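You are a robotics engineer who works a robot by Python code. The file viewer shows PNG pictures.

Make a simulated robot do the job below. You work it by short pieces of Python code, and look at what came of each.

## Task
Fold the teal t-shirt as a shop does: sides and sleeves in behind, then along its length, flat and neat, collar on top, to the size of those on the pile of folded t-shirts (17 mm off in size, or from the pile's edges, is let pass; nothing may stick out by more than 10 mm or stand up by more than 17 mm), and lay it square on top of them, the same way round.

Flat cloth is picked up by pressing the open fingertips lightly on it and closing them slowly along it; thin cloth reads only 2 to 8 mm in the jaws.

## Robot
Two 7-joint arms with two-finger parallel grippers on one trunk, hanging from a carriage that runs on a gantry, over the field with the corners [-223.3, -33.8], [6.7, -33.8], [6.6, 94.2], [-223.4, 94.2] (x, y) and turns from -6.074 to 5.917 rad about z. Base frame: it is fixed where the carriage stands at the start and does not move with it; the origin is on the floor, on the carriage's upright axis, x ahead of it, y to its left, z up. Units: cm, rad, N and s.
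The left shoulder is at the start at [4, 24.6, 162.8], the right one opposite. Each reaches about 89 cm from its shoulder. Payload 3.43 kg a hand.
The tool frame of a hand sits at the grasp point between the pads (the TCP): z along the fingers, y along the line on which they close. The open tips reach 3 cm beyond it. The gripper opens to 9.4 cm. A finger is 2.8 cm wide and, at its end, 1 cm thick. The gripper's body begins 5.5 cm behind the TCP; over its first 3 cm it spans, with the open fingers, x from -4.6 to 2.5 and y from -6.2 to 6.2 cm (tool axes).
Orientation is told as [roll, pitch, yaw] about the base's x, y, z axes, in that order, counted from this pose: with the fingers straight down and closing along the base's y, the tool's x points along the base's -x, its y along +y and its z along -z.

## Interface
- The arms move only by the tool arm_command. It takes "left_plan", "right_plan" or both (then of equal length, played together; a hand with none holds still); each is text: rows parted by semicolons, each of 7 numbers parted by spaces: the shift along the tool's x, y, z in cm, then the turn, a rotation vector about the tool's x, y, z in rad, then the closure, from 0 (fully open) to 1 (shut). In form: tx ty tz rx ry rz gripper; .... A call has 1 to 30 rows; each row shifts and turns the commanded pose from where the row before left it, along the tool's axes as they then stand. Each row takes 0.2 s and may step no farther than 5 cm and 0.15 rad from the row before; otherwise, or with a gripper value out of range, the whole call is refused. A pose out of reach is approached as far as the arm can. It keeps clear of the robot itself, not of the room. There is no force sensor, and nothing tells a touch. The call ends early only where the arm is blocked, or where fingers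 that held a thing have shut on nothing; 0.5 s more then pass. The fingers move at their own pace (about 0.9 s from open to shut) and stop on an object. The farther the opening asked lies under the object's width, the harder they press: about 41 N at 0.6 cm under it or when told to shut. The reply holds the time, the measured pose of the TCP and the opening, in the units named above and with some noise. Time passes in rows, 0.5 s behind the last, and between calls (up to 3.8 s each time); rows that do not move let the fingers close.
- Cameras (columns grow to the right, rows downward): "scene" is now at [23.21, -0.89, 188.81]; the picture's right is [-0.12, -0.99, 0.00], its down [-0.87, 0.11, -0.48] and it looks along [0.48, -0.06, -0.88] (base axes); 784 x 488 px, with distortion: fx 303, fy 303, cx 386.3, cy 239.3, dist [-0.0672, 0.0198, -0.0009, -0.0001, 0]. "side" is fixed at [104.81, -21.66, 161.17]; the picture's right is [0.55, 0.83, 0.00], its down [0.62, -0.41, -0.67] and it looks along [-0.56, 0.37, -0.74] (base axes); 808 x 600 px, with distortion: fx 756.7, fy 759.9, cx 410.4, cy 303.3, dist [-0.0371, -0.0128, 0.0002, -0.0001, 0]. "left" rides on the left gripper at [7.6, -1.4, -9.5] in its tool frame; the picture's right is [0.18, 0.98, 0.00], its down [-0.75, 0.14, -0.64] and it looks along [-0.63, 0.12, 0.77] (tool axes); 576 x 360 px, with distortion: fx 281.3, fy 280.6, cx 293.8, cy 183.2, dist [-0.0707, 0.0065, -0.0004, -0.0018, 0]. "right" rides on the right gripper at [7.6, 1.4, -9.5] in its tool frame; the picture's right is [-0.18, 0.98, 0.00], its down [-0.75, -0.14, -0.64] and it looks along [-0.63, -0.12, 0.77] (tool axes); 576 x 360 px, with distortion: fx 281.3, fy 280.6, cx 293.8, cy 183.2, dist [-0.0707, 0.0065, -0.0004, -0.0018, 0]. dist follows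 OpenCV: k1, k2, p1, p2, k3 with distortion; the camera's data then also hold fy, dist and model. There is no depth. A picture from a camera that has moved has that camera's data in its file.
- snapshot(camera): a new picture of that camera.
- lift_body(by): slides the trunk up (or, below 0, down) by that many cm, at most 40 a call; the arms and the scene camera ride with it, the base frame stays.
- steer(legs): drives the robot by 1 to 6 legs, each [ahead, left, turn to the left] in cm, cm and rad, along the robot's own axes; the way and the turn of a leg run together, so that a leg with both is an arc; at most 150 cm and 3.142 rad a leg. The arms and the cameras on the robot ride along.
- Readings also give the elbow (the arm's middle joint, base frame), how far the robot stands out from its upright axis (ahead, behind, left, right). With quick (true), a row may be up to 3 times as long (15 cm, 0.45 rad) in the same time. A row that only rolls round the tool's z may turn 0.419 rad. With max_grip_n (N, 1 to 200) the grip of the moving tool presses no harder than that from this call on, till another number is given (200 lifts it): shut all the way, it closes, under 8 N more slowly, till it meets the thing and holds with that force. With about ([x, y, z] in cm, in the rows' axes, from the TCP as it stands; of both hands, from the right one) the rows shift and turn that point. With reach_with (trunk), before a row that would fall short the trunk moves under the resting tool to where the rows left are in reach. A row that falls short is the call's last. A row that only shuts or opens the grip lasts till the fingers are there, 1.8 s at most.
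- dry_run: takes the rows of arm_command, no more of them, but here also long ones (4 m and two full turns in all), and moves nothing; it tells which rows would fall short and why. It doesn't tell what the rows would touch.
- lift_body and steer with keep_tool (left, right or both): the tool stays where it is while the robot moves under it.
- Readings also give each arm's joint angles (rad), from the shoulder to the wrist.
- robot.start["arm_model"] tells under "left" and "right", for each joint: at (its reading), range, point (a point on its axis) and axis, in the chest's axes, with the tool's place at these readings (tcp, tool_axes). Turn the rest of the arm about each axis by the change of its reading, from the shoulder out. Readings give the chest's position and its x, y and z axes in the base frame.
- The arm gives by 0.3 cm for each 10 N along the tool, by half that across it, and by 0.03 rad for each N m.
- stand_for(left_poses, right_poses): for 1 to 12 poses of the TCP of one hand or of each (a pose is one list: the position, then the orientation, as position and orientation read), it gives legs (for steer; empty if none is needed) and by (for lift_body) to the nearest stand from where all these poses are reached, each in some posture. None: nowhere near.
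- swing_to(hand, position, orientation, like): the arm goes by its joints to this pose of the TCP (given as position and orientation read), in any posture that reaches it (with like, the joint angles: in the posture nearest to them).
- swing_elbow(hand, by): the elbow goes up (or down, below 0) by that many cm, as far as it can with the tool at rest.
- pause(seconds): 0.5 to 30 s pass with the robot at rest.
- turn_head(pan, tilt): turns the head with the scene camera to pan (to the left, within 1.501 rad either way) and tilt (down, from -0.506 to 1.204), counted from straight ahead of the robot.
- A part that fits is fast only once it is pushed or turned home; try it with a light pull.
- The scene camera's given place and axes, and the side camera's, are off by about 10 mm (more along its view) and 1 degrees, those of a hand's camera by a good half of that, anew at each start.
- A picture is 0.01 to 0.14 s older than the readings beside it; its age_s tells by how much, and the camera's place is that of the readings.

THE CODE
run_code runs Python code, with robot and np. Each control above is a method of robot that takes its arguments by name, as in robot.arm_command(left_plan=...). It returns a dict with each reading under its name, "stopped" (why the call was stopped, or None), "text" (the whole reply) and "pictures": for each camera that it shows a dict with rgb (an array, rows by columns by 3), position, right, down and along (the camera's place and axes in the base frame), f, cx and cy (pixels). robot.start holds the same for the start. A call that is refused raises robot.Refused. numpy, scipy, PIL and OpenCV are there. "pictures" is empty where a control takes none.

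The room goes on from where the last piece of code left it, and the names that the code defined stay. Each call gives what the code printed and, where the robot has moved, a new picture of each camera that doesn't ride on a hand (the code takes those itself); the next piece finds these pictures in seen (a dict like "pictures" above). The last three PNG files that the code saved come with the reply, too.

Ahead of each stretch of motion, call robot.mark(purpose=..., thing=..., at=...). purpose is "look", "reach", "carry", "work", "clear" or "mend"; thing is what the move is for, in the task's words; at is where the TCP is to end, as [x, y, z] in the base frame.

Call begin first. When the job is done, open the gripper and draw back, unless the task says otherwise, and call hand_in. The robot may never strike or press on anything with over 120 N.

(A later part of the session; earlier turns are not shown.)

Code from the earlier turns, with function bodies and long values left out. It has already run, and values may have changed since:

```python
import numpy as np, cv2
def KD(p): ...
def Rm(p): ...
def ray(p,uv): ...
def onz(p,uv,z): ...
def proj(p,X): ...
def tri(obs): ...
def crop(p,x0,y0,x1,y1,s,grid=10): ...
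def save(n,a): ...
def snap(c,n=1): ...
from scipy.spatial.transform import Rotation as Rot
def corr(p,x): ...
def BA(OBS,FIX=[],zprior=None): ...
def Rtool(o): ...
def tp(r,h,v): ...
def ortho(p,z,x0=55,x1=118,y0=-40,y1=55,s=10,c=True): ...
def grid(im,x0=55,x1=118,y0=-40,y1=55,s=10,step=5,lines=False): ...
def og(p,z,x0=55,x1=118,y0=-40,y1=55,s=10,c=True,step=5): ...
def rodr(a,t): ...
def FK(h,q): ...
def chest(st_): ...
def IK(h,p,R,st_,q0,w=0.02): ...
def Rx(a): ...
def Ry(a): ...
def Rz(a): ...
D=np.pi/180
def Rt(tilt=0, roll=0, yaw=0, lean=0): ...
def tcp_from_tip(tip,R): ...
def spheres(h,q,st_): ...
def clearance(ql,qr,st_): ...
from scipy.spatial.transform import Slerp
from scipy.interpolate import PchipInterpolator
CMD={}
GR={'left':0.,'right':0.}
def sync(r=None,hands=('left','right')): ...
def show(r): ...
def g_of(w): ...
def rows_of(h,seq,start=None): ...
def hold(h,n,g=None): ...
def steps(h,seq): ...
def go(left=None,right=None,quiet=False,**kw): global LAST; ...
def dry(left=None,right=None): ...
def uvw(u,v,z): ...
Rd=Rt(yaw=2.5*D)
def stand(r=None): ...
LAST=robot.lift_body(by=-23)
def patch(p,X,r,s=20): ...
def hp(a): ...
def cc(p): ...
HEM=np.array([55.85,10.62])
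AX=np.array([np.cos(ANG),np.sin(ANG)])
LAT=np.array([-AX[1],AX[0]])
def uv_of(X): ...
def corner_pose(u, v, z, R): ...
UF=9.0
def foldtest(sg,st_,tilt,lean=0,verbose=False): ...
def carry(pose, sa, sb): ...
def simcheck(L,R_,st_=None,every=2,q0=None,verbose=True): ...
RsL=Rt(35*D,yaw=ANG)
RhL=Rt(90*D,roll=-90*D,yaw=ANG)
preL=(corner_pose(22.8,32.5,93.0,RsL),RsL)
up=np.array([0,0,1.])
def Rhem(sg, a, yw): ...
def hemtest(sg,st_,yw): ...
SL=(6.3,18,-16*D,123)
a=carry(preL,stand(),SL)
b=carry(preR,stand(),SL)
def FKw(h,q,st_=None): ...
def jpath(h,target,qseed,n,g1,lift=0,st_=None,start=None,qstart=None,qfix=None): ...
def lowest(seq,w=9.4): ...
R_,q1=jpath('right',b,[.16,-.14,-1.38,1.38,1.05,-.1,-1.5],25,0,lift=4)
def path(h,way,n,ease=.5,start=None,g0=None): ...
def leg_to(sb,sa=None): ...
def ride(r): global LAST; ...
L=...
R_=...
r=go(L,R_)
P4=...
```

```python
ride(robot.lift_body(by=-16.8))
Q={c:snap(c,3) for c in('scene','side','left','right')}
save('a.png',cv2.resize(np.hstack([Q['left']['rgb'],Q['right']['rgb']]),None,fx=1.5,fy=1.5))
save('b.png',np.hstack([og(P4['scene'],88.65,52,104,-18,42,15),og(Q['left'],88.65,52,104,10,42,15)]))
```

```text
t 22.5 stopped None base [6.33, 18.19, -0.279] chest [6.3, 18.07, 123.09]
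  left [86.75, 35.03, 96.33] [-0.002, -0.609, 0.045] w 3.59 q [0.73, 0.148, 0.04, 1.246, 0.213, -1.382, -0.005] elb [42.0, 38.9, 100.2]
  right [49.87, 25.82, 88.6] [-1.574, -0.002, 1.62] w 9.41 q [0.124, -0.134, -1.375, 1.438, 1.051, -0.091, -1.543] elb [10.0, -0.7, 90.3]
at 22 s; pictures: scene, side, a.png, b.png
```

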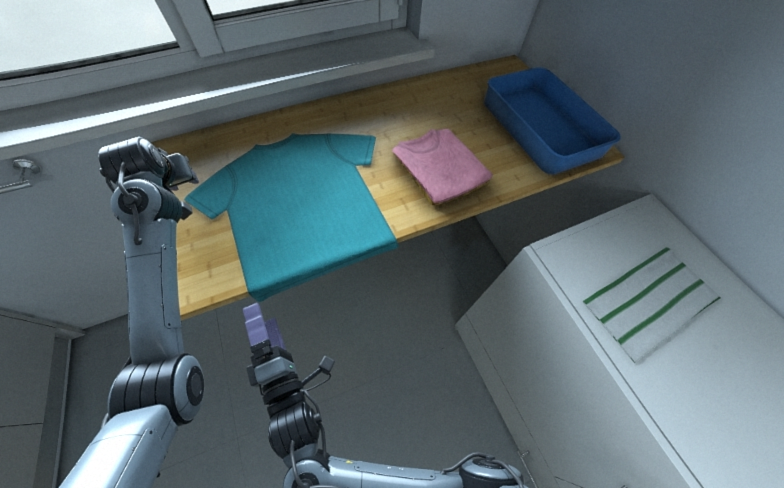

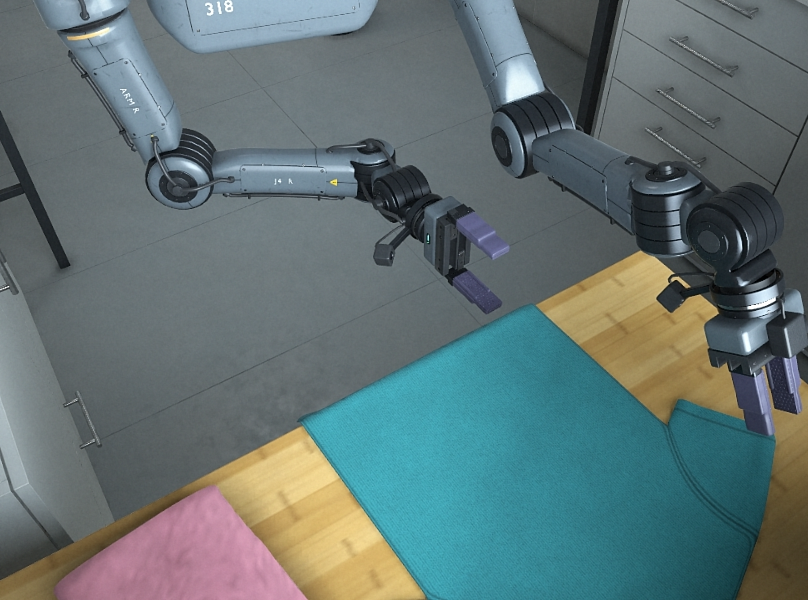

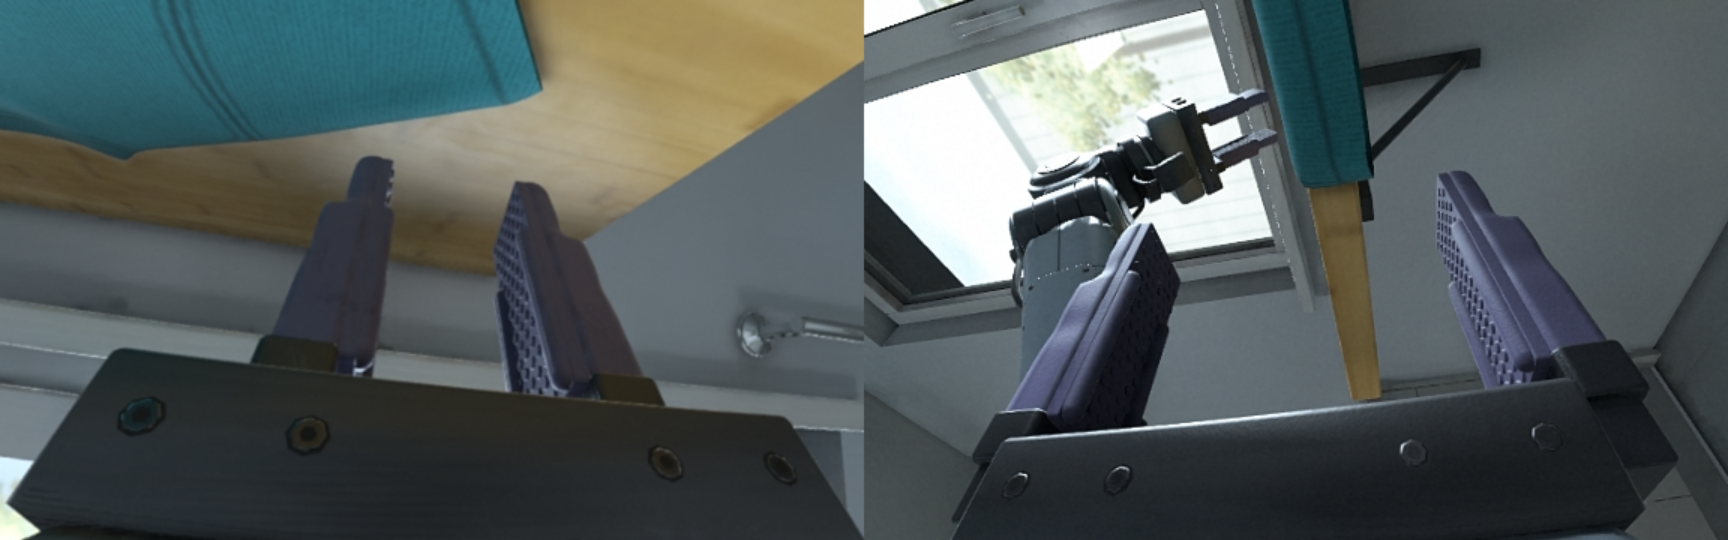

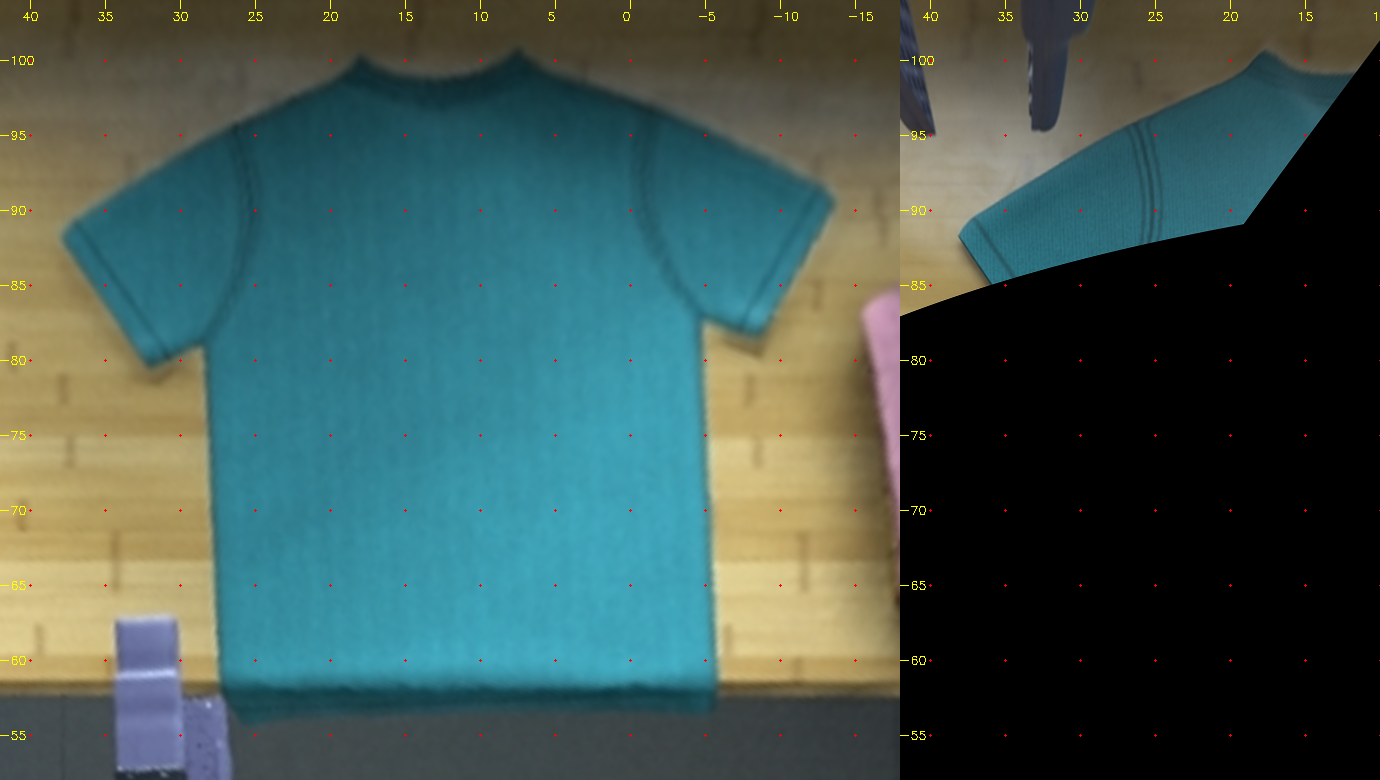

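```python
print(tri([(cc(Q['scene']),(259,301.5)),(cc(Q['right']),(338.7,118.7))]))
pr=cc(Q['right']); im=Q['right']['rgb'].copy()
im=cv2.resize(im,None,fx=3,fy=3,interpolation=cv2.INTER_CUBIC)
for X in [(58.68,y,z) for y in(20,24,28,32,40,47.1) for z in(88.37,85.9)]:
    u=proj(pr,X)[0]*3+1; cv2.circle(im,(int(u[0]),int(u[1])),2,(255,0,0),-1)
save('a.png',im[:900,500:1400])
save('b.png',crop(Q['scene'],230,230,410,330,8))
def foldseq(sg,n,uP0,uP1,vP,zP0,zP1,off,hem0,hem1,Rs,hz=0.85,hh=0.9):
    # far hand: pinch centre from uP0 to uP1; near hand: fingertip centre from hem0 to hem1 (u,v,z)
    F=[];N=[]
    for i in range(1,n+1):
        t=i/n; s=t-.25*np.sin(2*np.pi*t)/(2*np.pi); a=np.pi*s; k=(1-np.cos(a))/2
        F.append((corner_pose(sg*(uP0+(uP1-uP0)*k),vP,zP0+(zP1-zP0)*s+hz*(uP0-uP1)/2*np.sin(a),Rs),Rs,1))
        R2=Rhem(sg,a,0); u,v,z=np.array(hem0)+(np.array(hem1)-hem0)*np.array([k,s,s])
        N.append((tcp_from_tip(uvw(sg*u,v,z+hh*(hem0[0]-hem1[0])/2*np.sin(a)),R2),R2,1))
    return F,N
F,N=foldseq(1,28,21.4,-2.3,32.5,88.5,90.0,0,(15.2,2.4,88.7),(3.3,2.4,89.9),RsL)
Lt=path('left',[(corner_pose(21.4,32.5,88.5,RsL),RsL,1)],2); Rt_=path('right',[(tcp_from_tip(uvw(15.2,2.4,88.7),RhL),RhL,1)],2)
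print(steps('left',Lt+F),steps('right',Rt_+N)); simcheck(Lt+F,Rt_+N,every=4); dry(Lt+F,Rt_+N)
```

```text
(array([56.6738208 , 26.54253331, 85.61276938]), [array([-0.7,  0.8]), array([-0.5, -3.4])])
(np.float64(2.43), 0.001) (np.float64(2.37), 0.14)
0 [ 0.71  0.13  0.03  1.21  0.22 -1.33  0.01] 0.0 [ 0.16 -0.16 -1.34  1.38  1.02 -0.1  -1.51] 0.0 cl 5.8 elb [ 42.  39. 100.] [11. -0. 91.]
4 [ 0.73  0.13  0.    1.21  0.23 -1.34  0.02] 0.0 [ 0.16 -0.2  -1.25  1.38  0.94 -0.1  -1.3 ] 0.0 cl 5.7 elb [ 42.  38. 100.] [12.  1. 91.]
8 [ 0.78  0.13 -0.06  1.22  0.26 -1.41  0.04] 0.0 [ 0.1  -0.2  -1.17  1.49  0.86 -0.1  -1.01] 0.0 cl 6.9 elb [ 43.  38. 101.] [10.  1. 91.]
12 [ 0.87  0.11 -0.16  1.17  0.3  -1.46  0.09] 0.0 [ 0.02 -0.19 -1.06  1.61  0.75 -0.1  -0.62] 0.0 cl 6.0 elb [ 44.  36. 104.] [ 8.  1. 90.]
16 [ 0.97  0.04 -0.27  1.04  0.34 -1.43  0.17] 0.0 [-0.08 -0.18 -0.92  1.72  0.6  -0.11 -0.14] 0.0 cl 6.4 elb [ 45.  33. 106.] [ 5.  2. 90.]
20 [ 1.04 -0.06 -0.32  0.84  0.35 -1.33  0.24] 0.0 [-0.16 -0.19 -0.78  1.76  0.44 -0.08  0.36] 0.0 cl 7.9 elb [ 46.  30. 109.] [ 3.  2. 90.]
24 [ 1.09 -0.12 -0.33  0.65  0.33 -1.2   0.31] 0.0 [-0.22 -0.23 -0.67  1.75  0.3  -0.04  0.78] 0.0 cl 9.8 elb [ 45.  27. 110.] [ 2.  4. 91.]
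28 [ 1.12 -0.16 -0.33  0.49  0.29 -1.09  0.37] 0.0 [-0.26 -0.27 -0.58  1.72  0.19  0.    1.11] 0.0 cl 11.4 elb [ 45.  26. 111.] [ 1.  5. 91.]
29 [ 1.12 -0.16 -0.33  0.46  0.28 -1.06  0.38] 0.0 [-0.27 -0.29 -0.56  1.71  0.17  0.02  1.19] 0.0 cl 11.8 elb [ 45.  26. 111.] [ 1.  6. 92.]
min clearance 5.3
every row is in reach
at 22 s; pictures: scene, side, a.png, b.png
```

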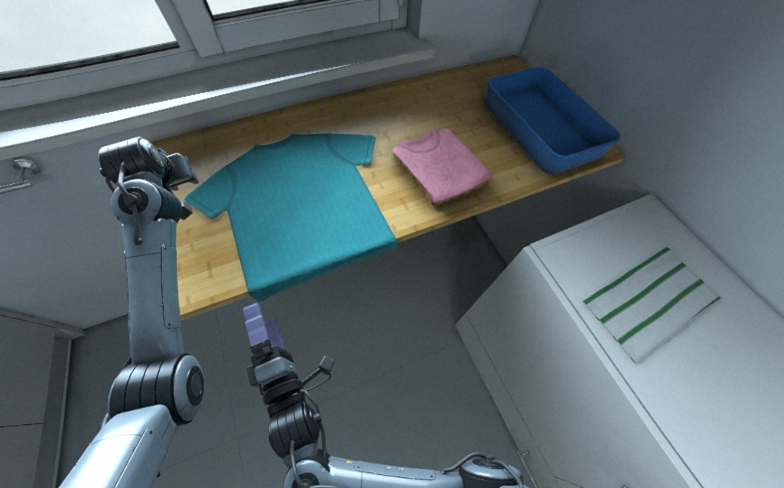

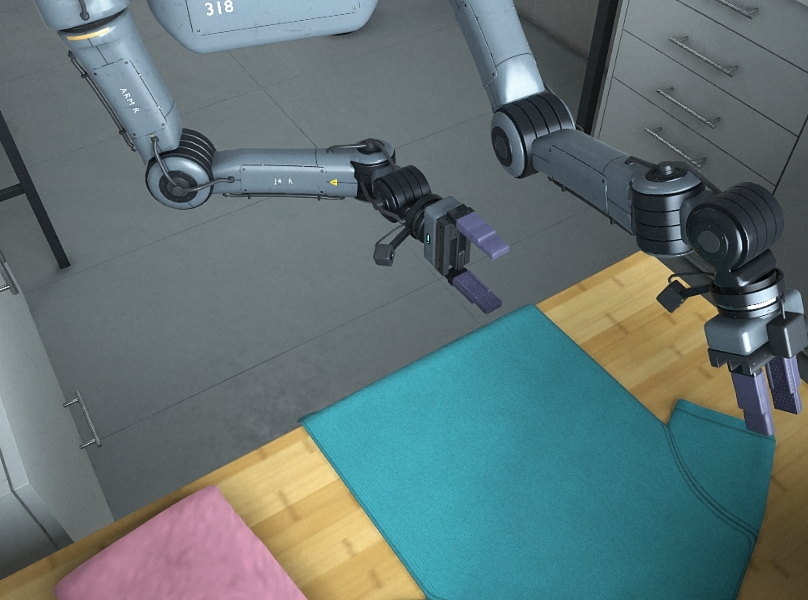

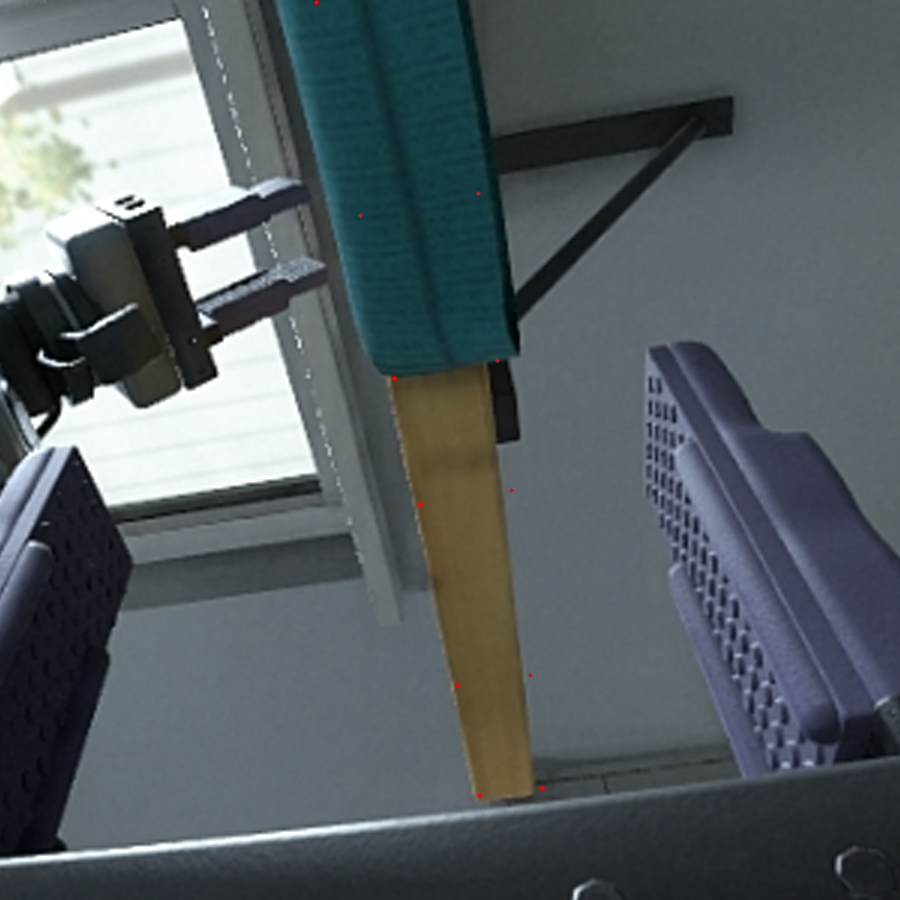

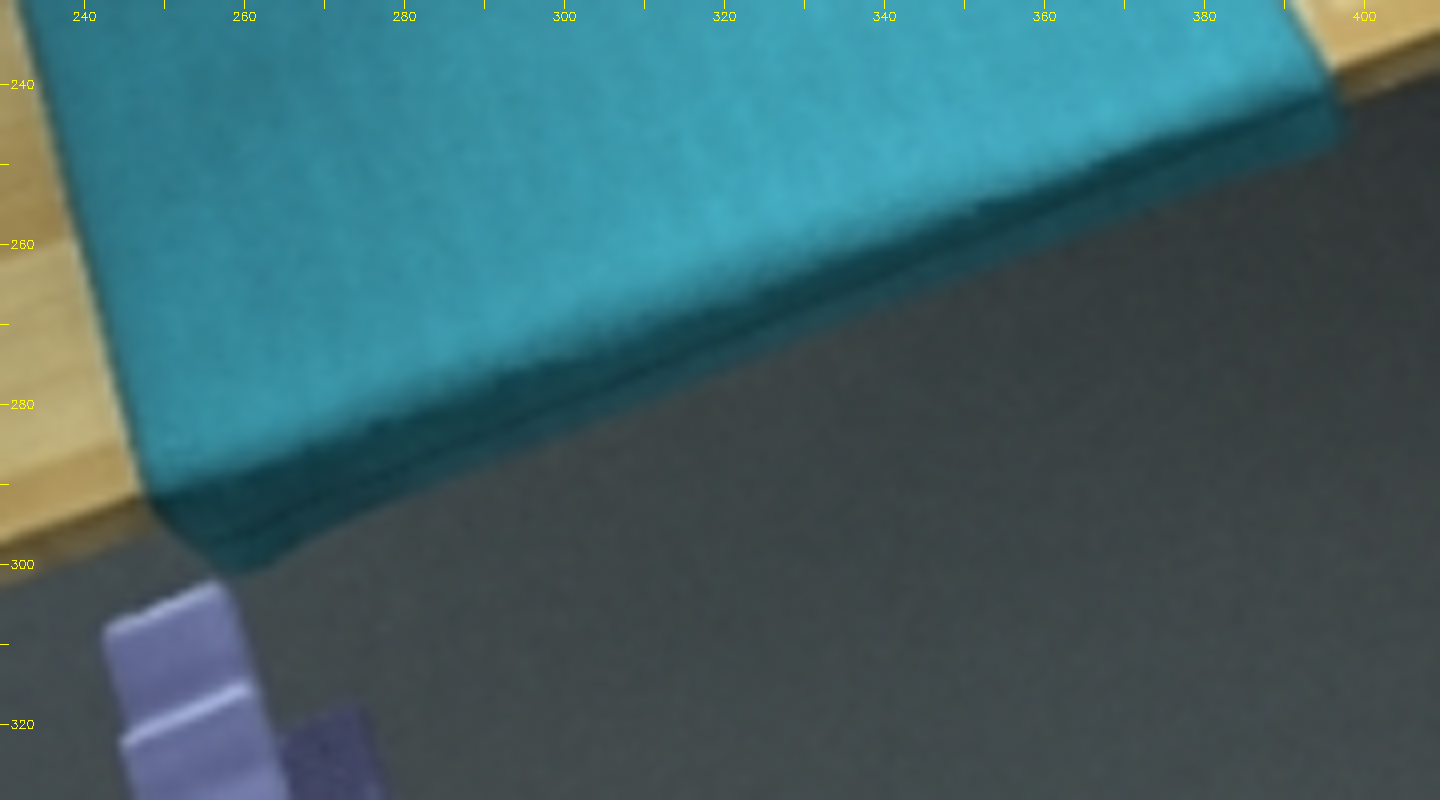

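```python
L=path('left',[(corner_pose(22.8,32.5,88.42,RsL),RsL,GR['left'])],6)
R_=path('right',[(tcp_from_tip(uvw(15.2,3.2,88.6),RhL),RhL,g_of(7.6))],6)
robot.mark(purpose='reach',thing='teal t-shirt, left sleeve and hem corner',at=[float(x) for x in L[-1][0]])
go(L,R_); print(tp(LAST,'left',(1.4,0,3)),tp(LAST,'right',(0,0,3)))
def look(cams=('scene','side','left','right'),n=2):
    global Q
    Q={c:snap(c,n) for c in cams}
    if 'left' in Q and 'right' in Q: save('a.png',cv2.resize(np.hstack([Q['left']['rgb'],Q['right']['rgb']]),None,fx=1.5,fy=1.5,interpolation=cv2.INTER_CUBIC))
look(); save('b.png',crop(Q['side'],640,340,808,520,5))
```

```text
t 25.1 stopped None base [6.33, 18.19, -0.279] chest [6.34, 18.09, 123.07]
  left [86.87, 34.81, 91.97] [0.0, -0.614, 0.045] w 3.59 q [0.689, 0.129, 0.054, 1.189, 0.206, -1.279, 0.002] elb [41.0, 38.6, 99.2]
  right [55.45, 25.81, 88.58] [-1.566, 0.002, 1.618] w 7.49 q [0.466, -0.171, -1.637, 1.23, 1.203, -0.401, -1.234] elb [19.9, -2.2, 93.6]
  err left [0.1  0.05 0.29] 0.004
  err right [ 0.05 -0.   -0.02] 0.007
[87.45354305 34.83627718 88.71135196] [58.44662523 25.95152806 88.5656111 ]
at 25 s; pictures: scene, side, a.png, b.png
```

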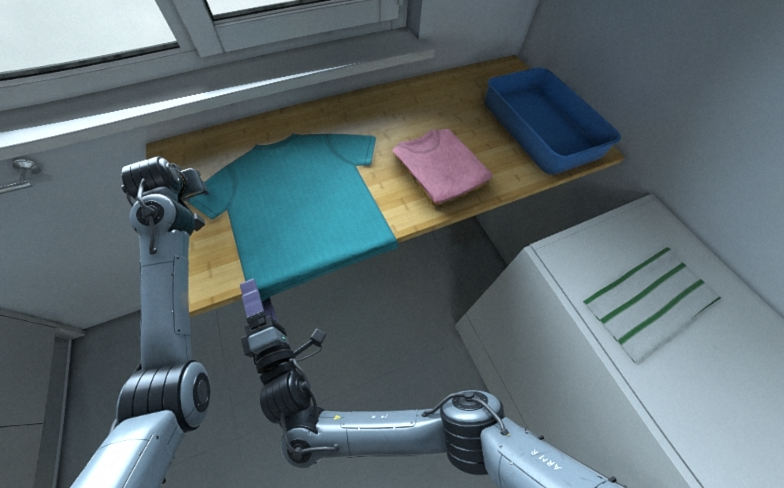

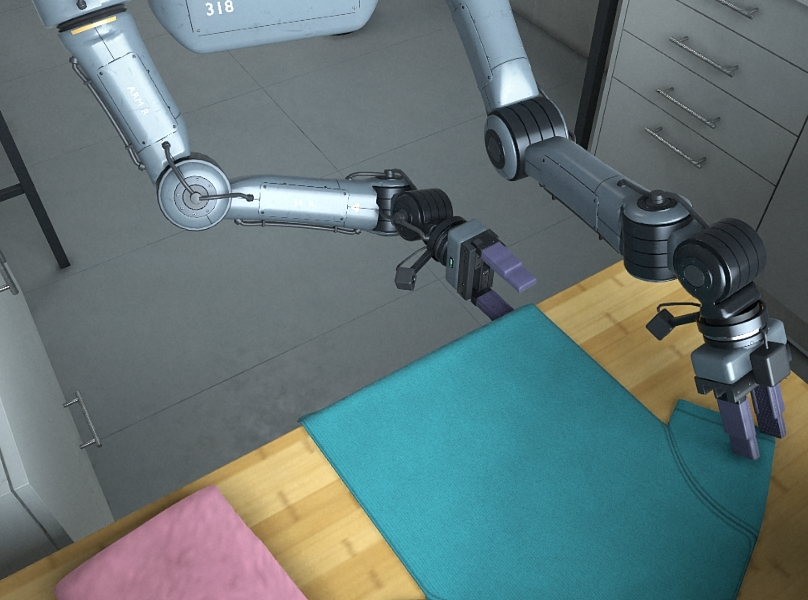

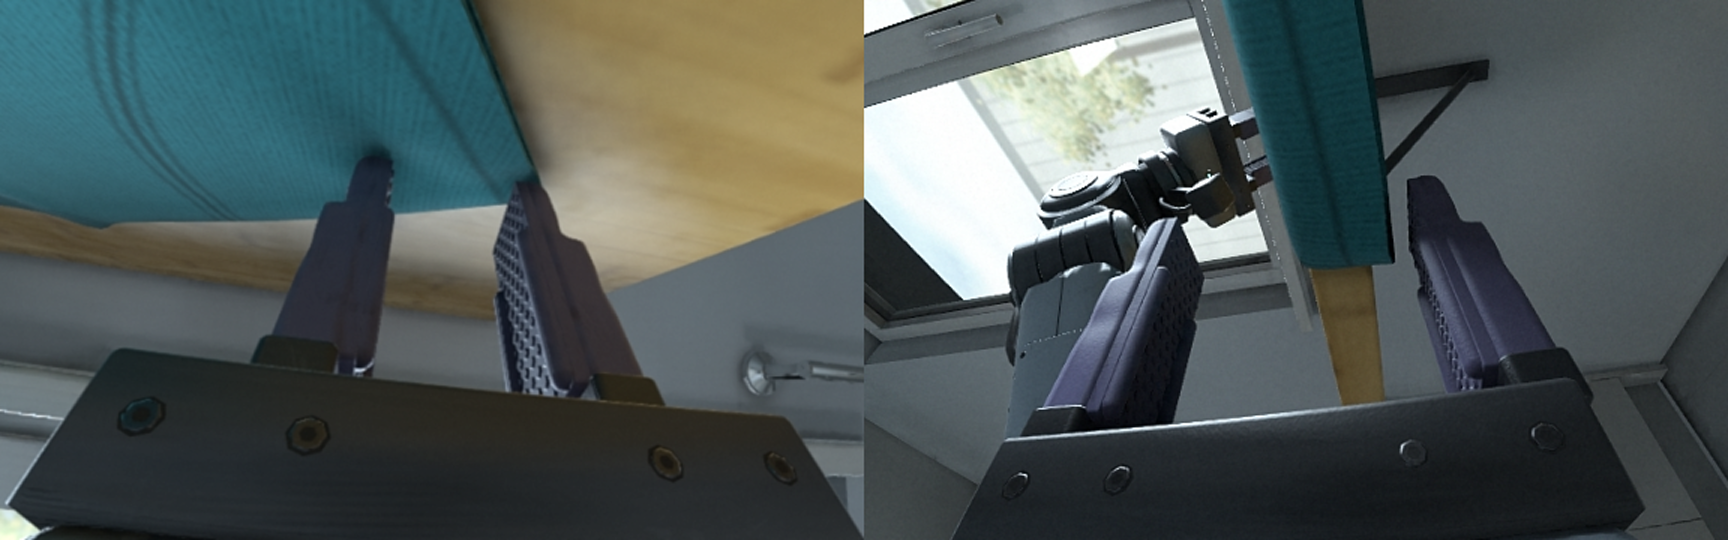

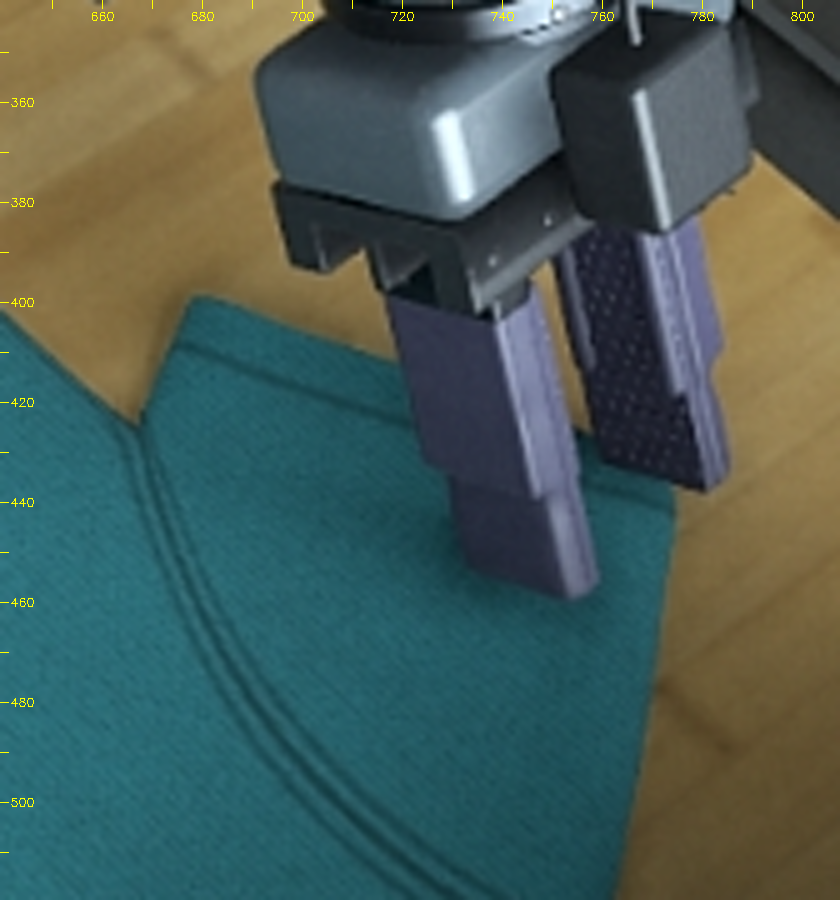

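```python
def pinch_rows(sg,uin,v,z,R,w0,wend=.7):
    ws=list(np.linspace(w0,1.3,7)[1:])+[0,0,0,0]; wa=[w0]+ws[:6]+[wend+.1,wend,wend]
    return [(corner_pose(sg*(uin+a/2),v,z,R),R,g_of(w)) for w,a in zip(ws,wa)]
def scoop_rows(sg,u,v0,v1,z0,z1,R,w0):
    ws=list(np.linspace(w0,1.4,8)[1:])+[0,0,0]; k=[0,.05,.15,.3,.5,.68,.85,1,1,1]
    return [(tcp_from_tip(uvw(sg*u,v0+(v1-v0)*a,z0+(z1-z0)*a),R),R,g_of(w)) for w,a in zip(ws,k)]
robot.mark(purpose='work',thing='teal t-shirt, left side',at=[float(x) for x in corner_pose(21.35,32.5,88.45,RsL)])
go(pinch_rows(1,21.0,32.5,88.45,RsL,3.6),scoop_rows(1,15.2,3.2,2.4,88.6,88.65,RhL,7.5))
look(); save('b.png',crop(Q['side'],440,220,808,520,4))
```

```text
t 27.8 stopped None base [6.33, 18.19, -0.279] chest [6.34, 18.08, 123.07]
  left [86.97, 33.43, 91.97] [0.002, -0.618, 0.04] w 0.34 q [0.698, 0.12, 0.026, 1.176, 0.218, -1.271, 0.014] elb [41.1, 38.1, 99.3]
  right [54.67, 25.76, 88.56] [-1.569, 0.0, 1.613] w 0.31 q [0.454, -0.166, -1.646, 1.246, 1.225, -0.393, -1.25] elb [19.5, -2.2, 93.4]
  err left [0.14 0.11 0.26] 0.007
  err right [ 0.07 -0.02 -0.09] 0.002
at 28 s; pictures: scene, side, a.png, b.png
```

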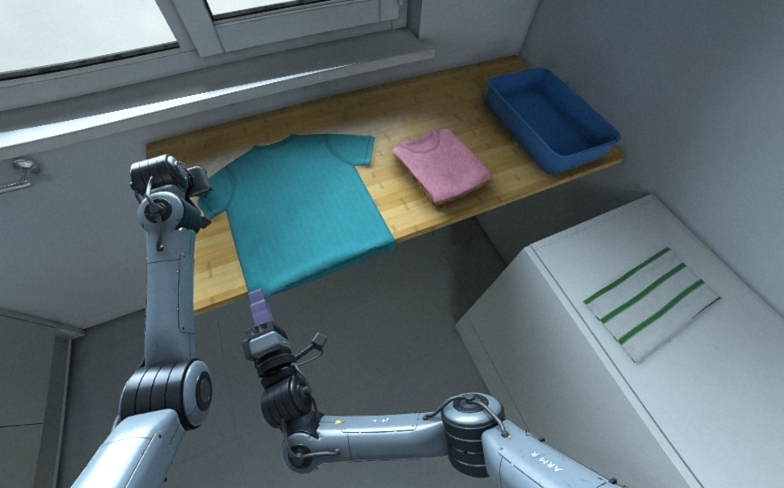

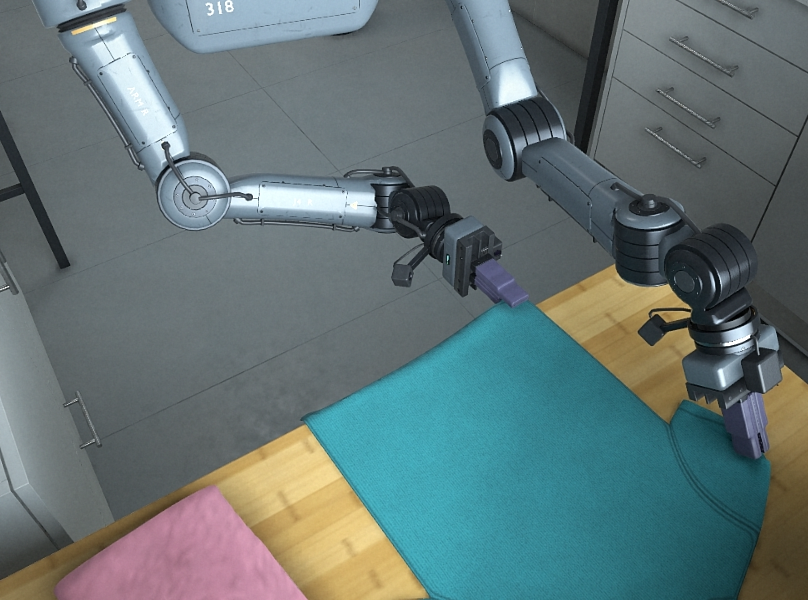

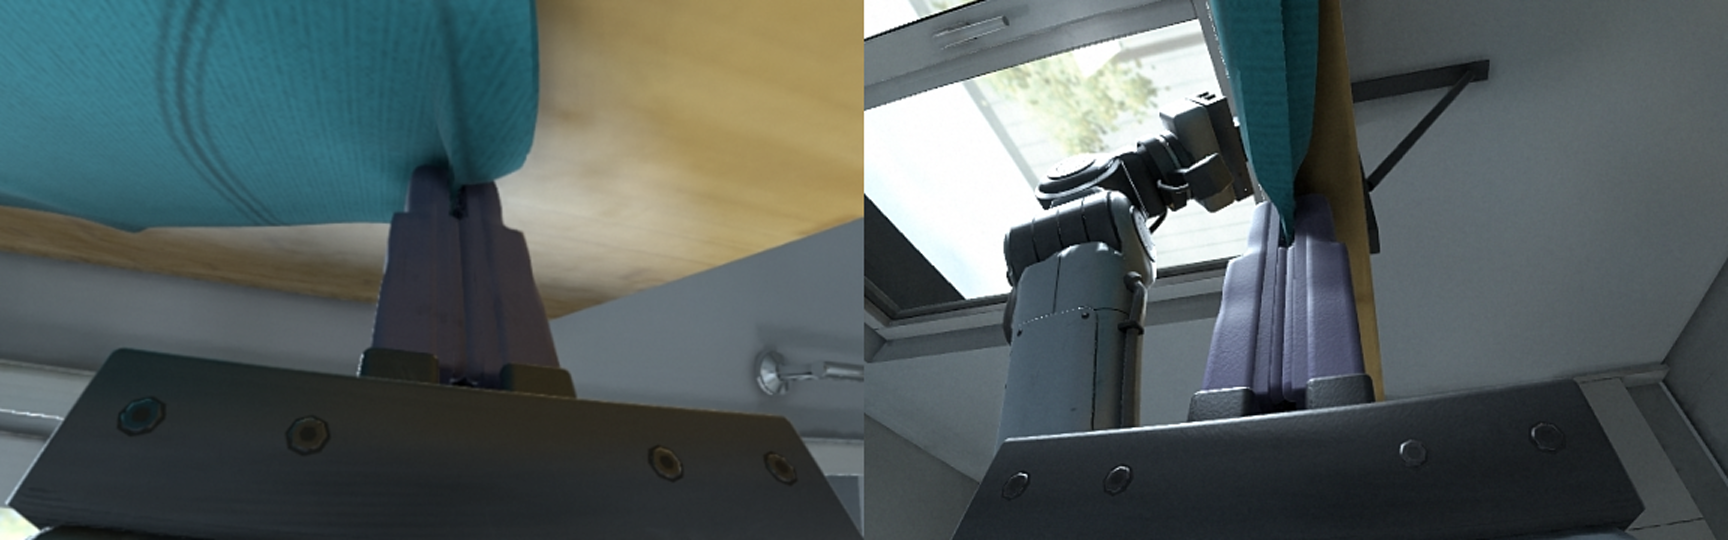

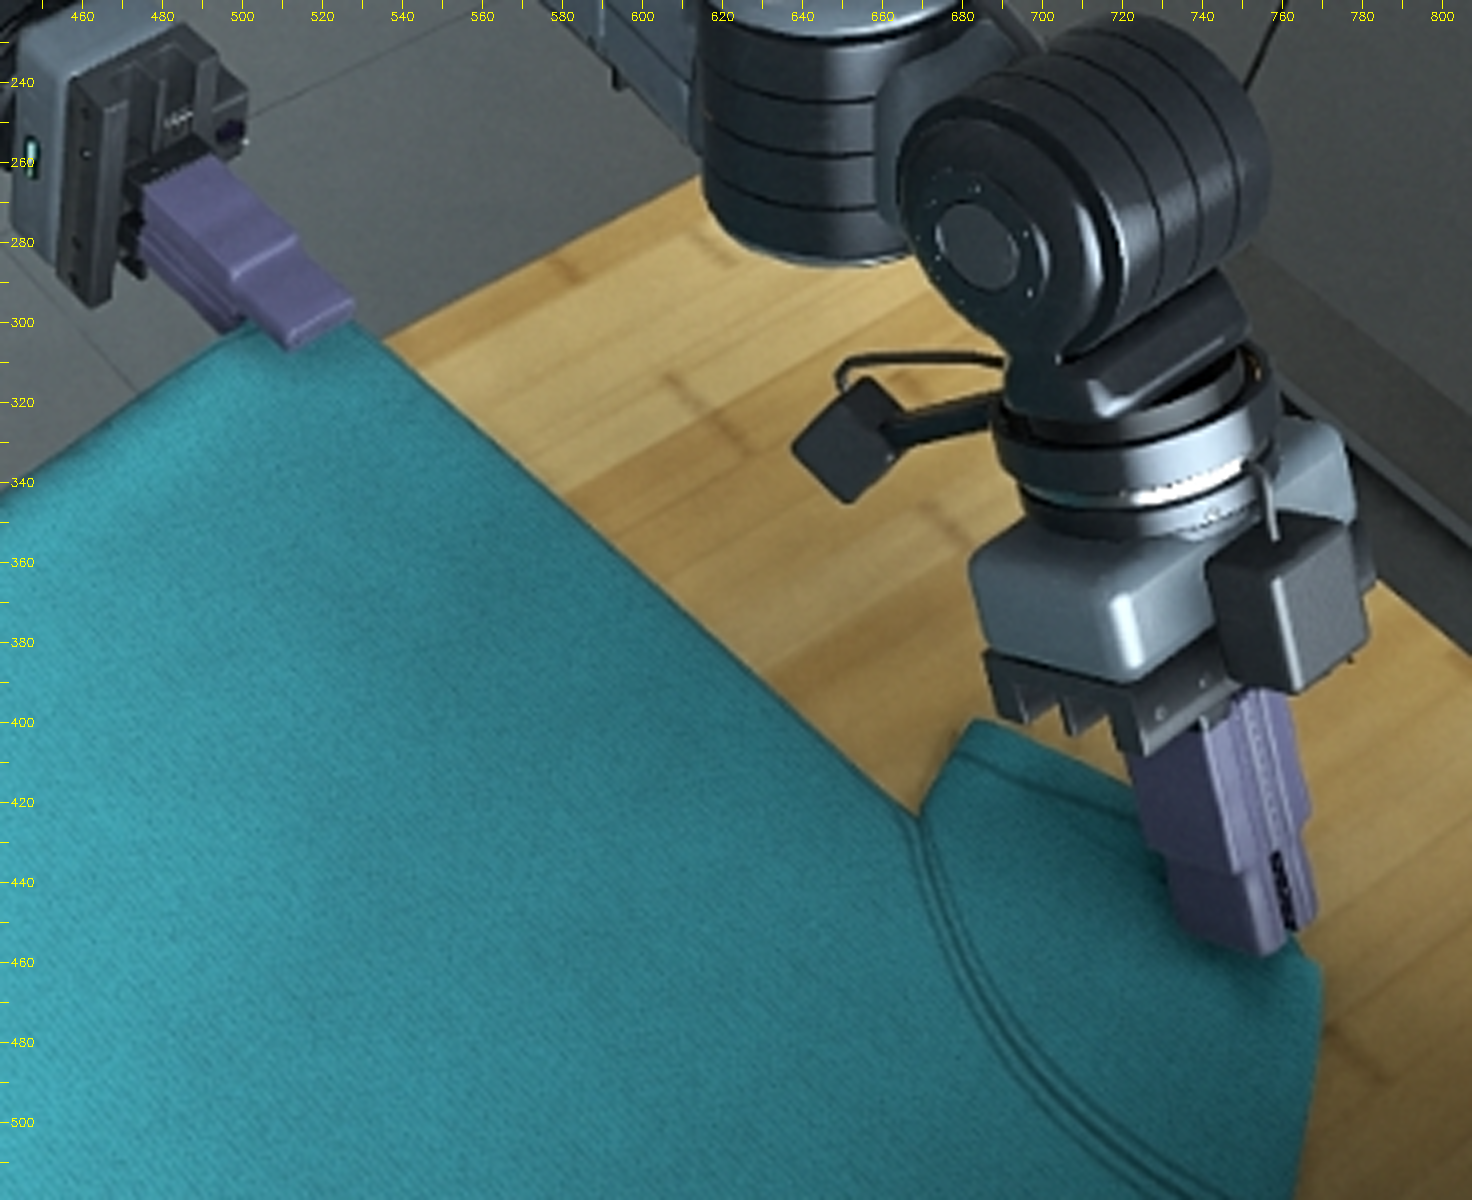

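```python
def orthouv(p,z,u0=-28,u1=28,v0=-3,v1=48,s=16,step=5):
    q=cc(p); vs=v1-(np.arange(int((v1-v0)*s))+.5)/s; us=u1-(np.arange(int((u1-u0)*s))+.5)/s
    V,U=np.meshgrid(vs,us,indexing='ij'); W=np.concatenate([HEM+U[...,None]*LAT+V[...,None]*AX,np.full(U.shape+(1,),z)],-1).reshape(-1,3)
    c_=(W-q['position'])@Rm(q).T; n=c_[:,:2]/np.maximum(c_[:,2:3],1e-3); r2=(n**2).sum(1)
    k1,k2,p1,p2,k3=q['dist']; rad=1+k1*r2+k2*r2**2
    u=(n[:,0]*rad+2*p1*n[:,0]*n[:,1]+p2*(r2+2*n[:,0]**2))*q['f']+q['cx']; v=(n[:,1]*rad+p1*(r2+2*n[:,1]**2)+2*p2*n[:,0]*n[:,1])*q['fy']+q['cy']; u[r2>3.5]=-10
    im=cv2.remap(p['rgb'],u.reshape(U.shape).astype('f4'),v.reshape(U.shape).astype('f4'),cv2.INTER_CUBIC)
    im=grid(im,v0,v1,u0,u1,s,step)
    for uu in(-UF,UF):
        X=int((u1-uu)*s); im[::6,X]=(255,255,255); im[1::6,X]=(255,255,255)
    return im
save('c.png',np.hstack([orthouv(Q['side'],88.65,s=14),orthouv(Q['scene'],88.65,s=14)]))
F,N=foldseq(1,27,21.35,-2.2,32.5,88.6,90.0,0,(15.2,2.4,88.65),(3.3,2.4,89.8),RsL)
print(steps('left',F),steps('right',N))
robot.mark(purpose='work',thing='teal t-shirt, left side',at=[float(x) for x in F[-1][0]])
go(F[:24],N[:24])
look(); save('b.png',np.hstack([orthouv(Q['side'],89.2,s=14),orthouv(Q['scene'],89.2,s=14)]))
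```

```text
(np.float64(1.71), 0) (np.float64(0.87), 0.145)
t 33.2 stopped None base [6.33, 18.19, -0.279] chest [6.31, 18.07, 123.06]
  left [87.82, 10.26, 95.74] [0.0, -0.613, 0.04] w 0.34 q [1.094, -0.14, -0.328, 0.583, 0.318, -1.148, 0.326] elb [45.1, 26.7, 110.3]
  right [55.11, 14.09, 91.06] [1.569, -0.267, -1.527] w 0.29 q [0.058, 0.031, -1.014, 1.702, 0.7, -0.147, 1.269] elb [7.3, -6.2, 89.3]
  err left [-0.    0.05 -0.06] 0.003
  err right [ 0.01 -0.01 -0.06] 0.003
at 34 s; pictures: scene, side, c.png, a.png, b.png
```

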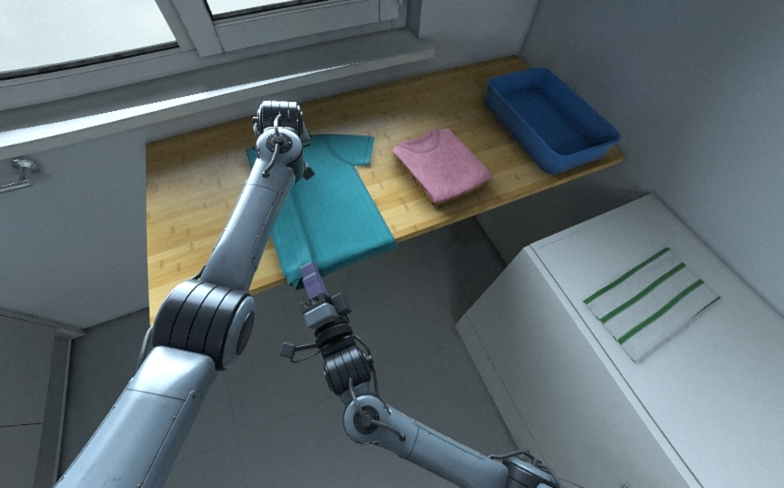

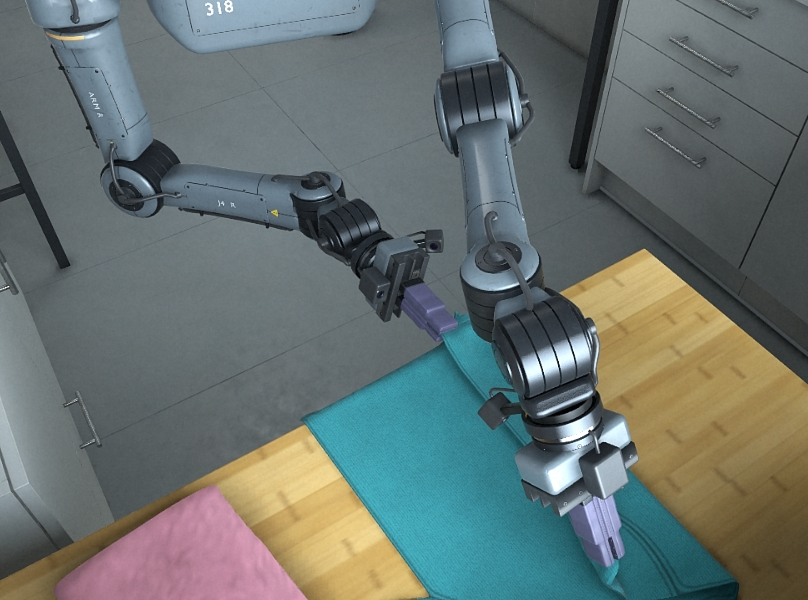

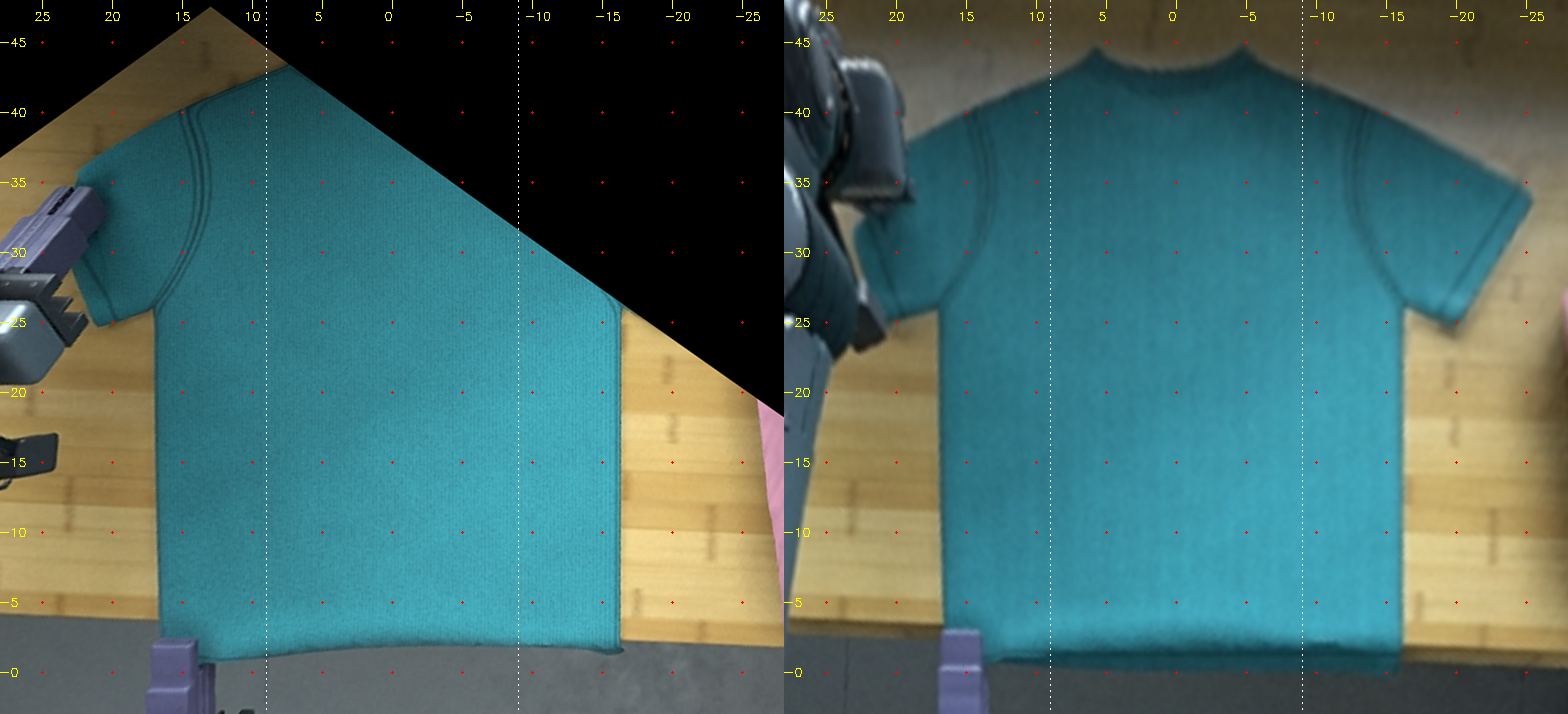

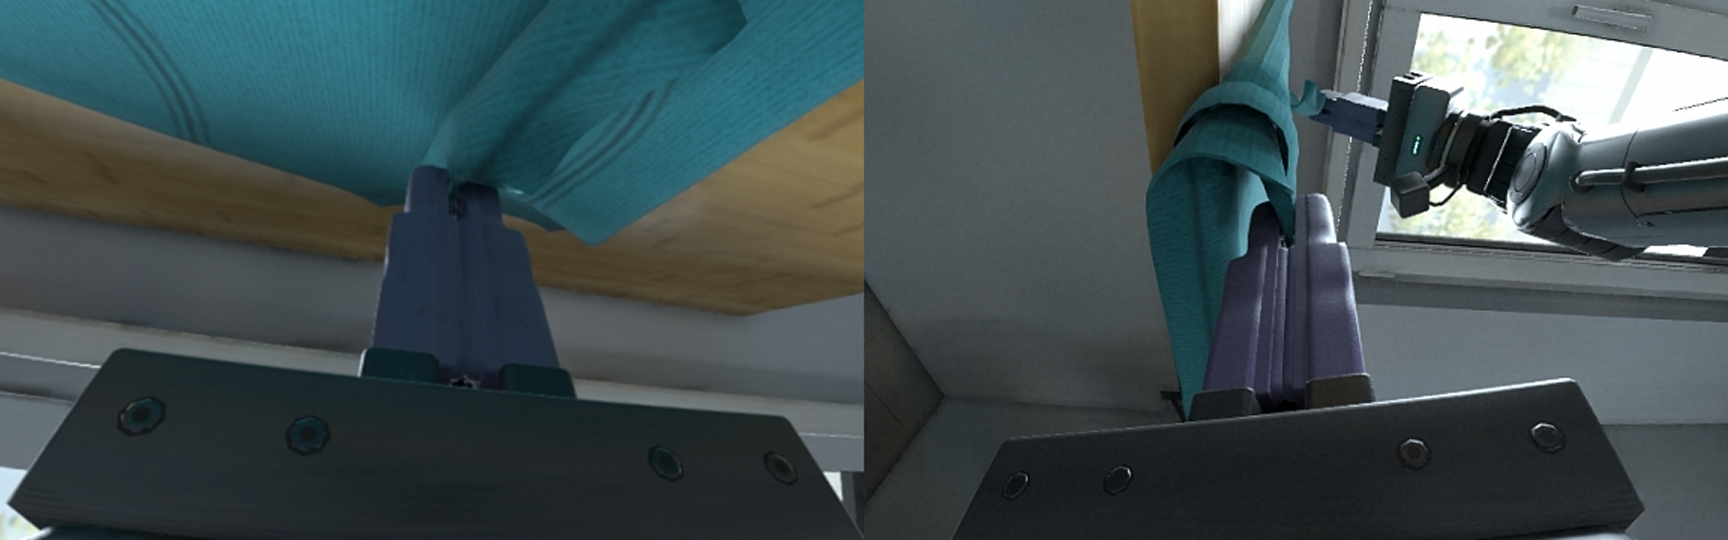

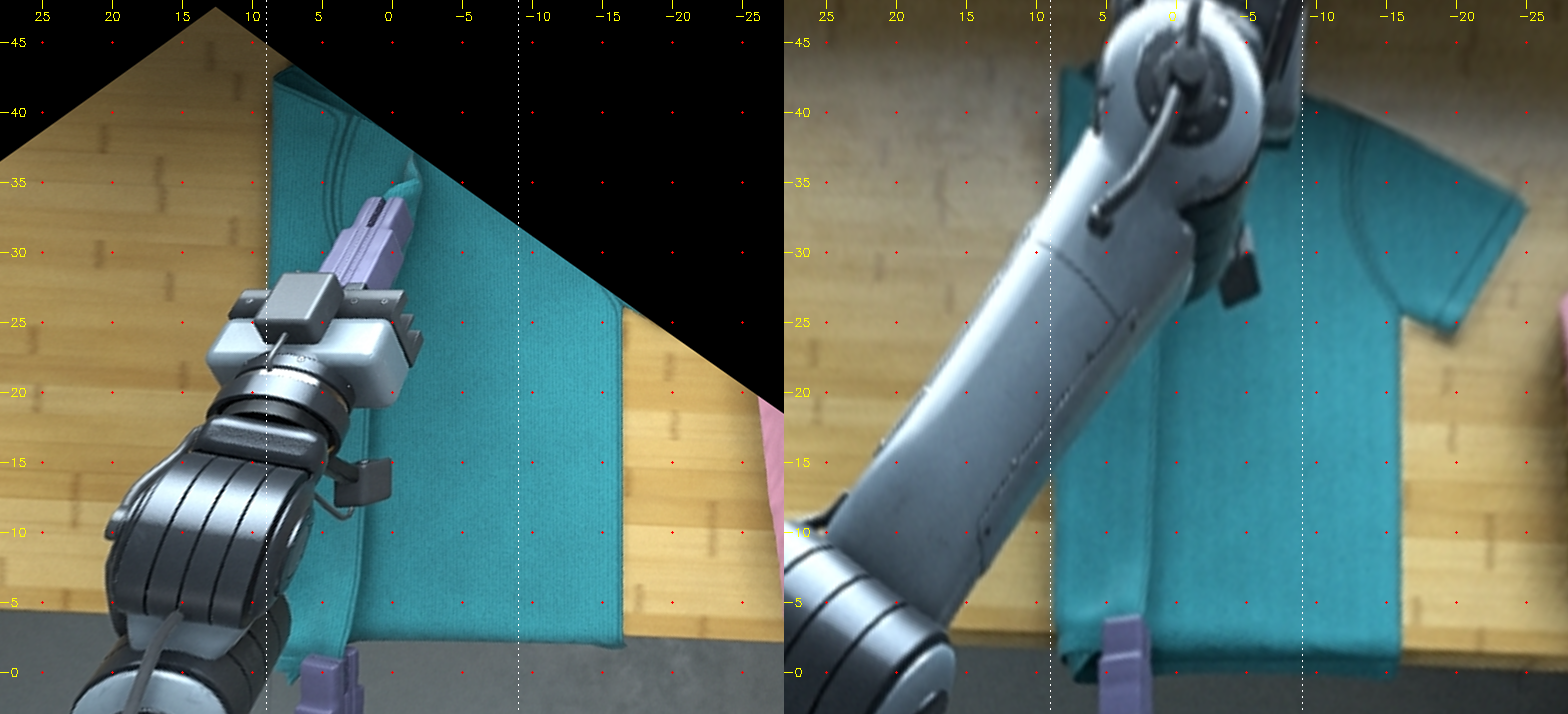

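```python
print(uv_of(onz(cc(Q['left']),[(497,14),(397,163),(447,55),(373,105)],90.5)).round(1))
print(uv_of(tp(LAST,'left',(1.4,0,3))),tp(LAST,'left',(1.4,0,3)))
save('a.png',crop(Q['left'],240,0,576,200,5,20))
save('b.png',crop(Q['right'],170,0,370,200,5,20))
save('c.png',crop(Q['side'],540,470,780,600,6,20))
```

```text
[[ 3.8 27.3]
 [ 7.4 41.4]
 [ 3.4 29.5]
 [ 2.2 34. ]]
[-1.72791322 32.50626054] [88.40041081 10.28322882 92.48076946]
at 34 s; pictures: a.png, b.png, c.png
```

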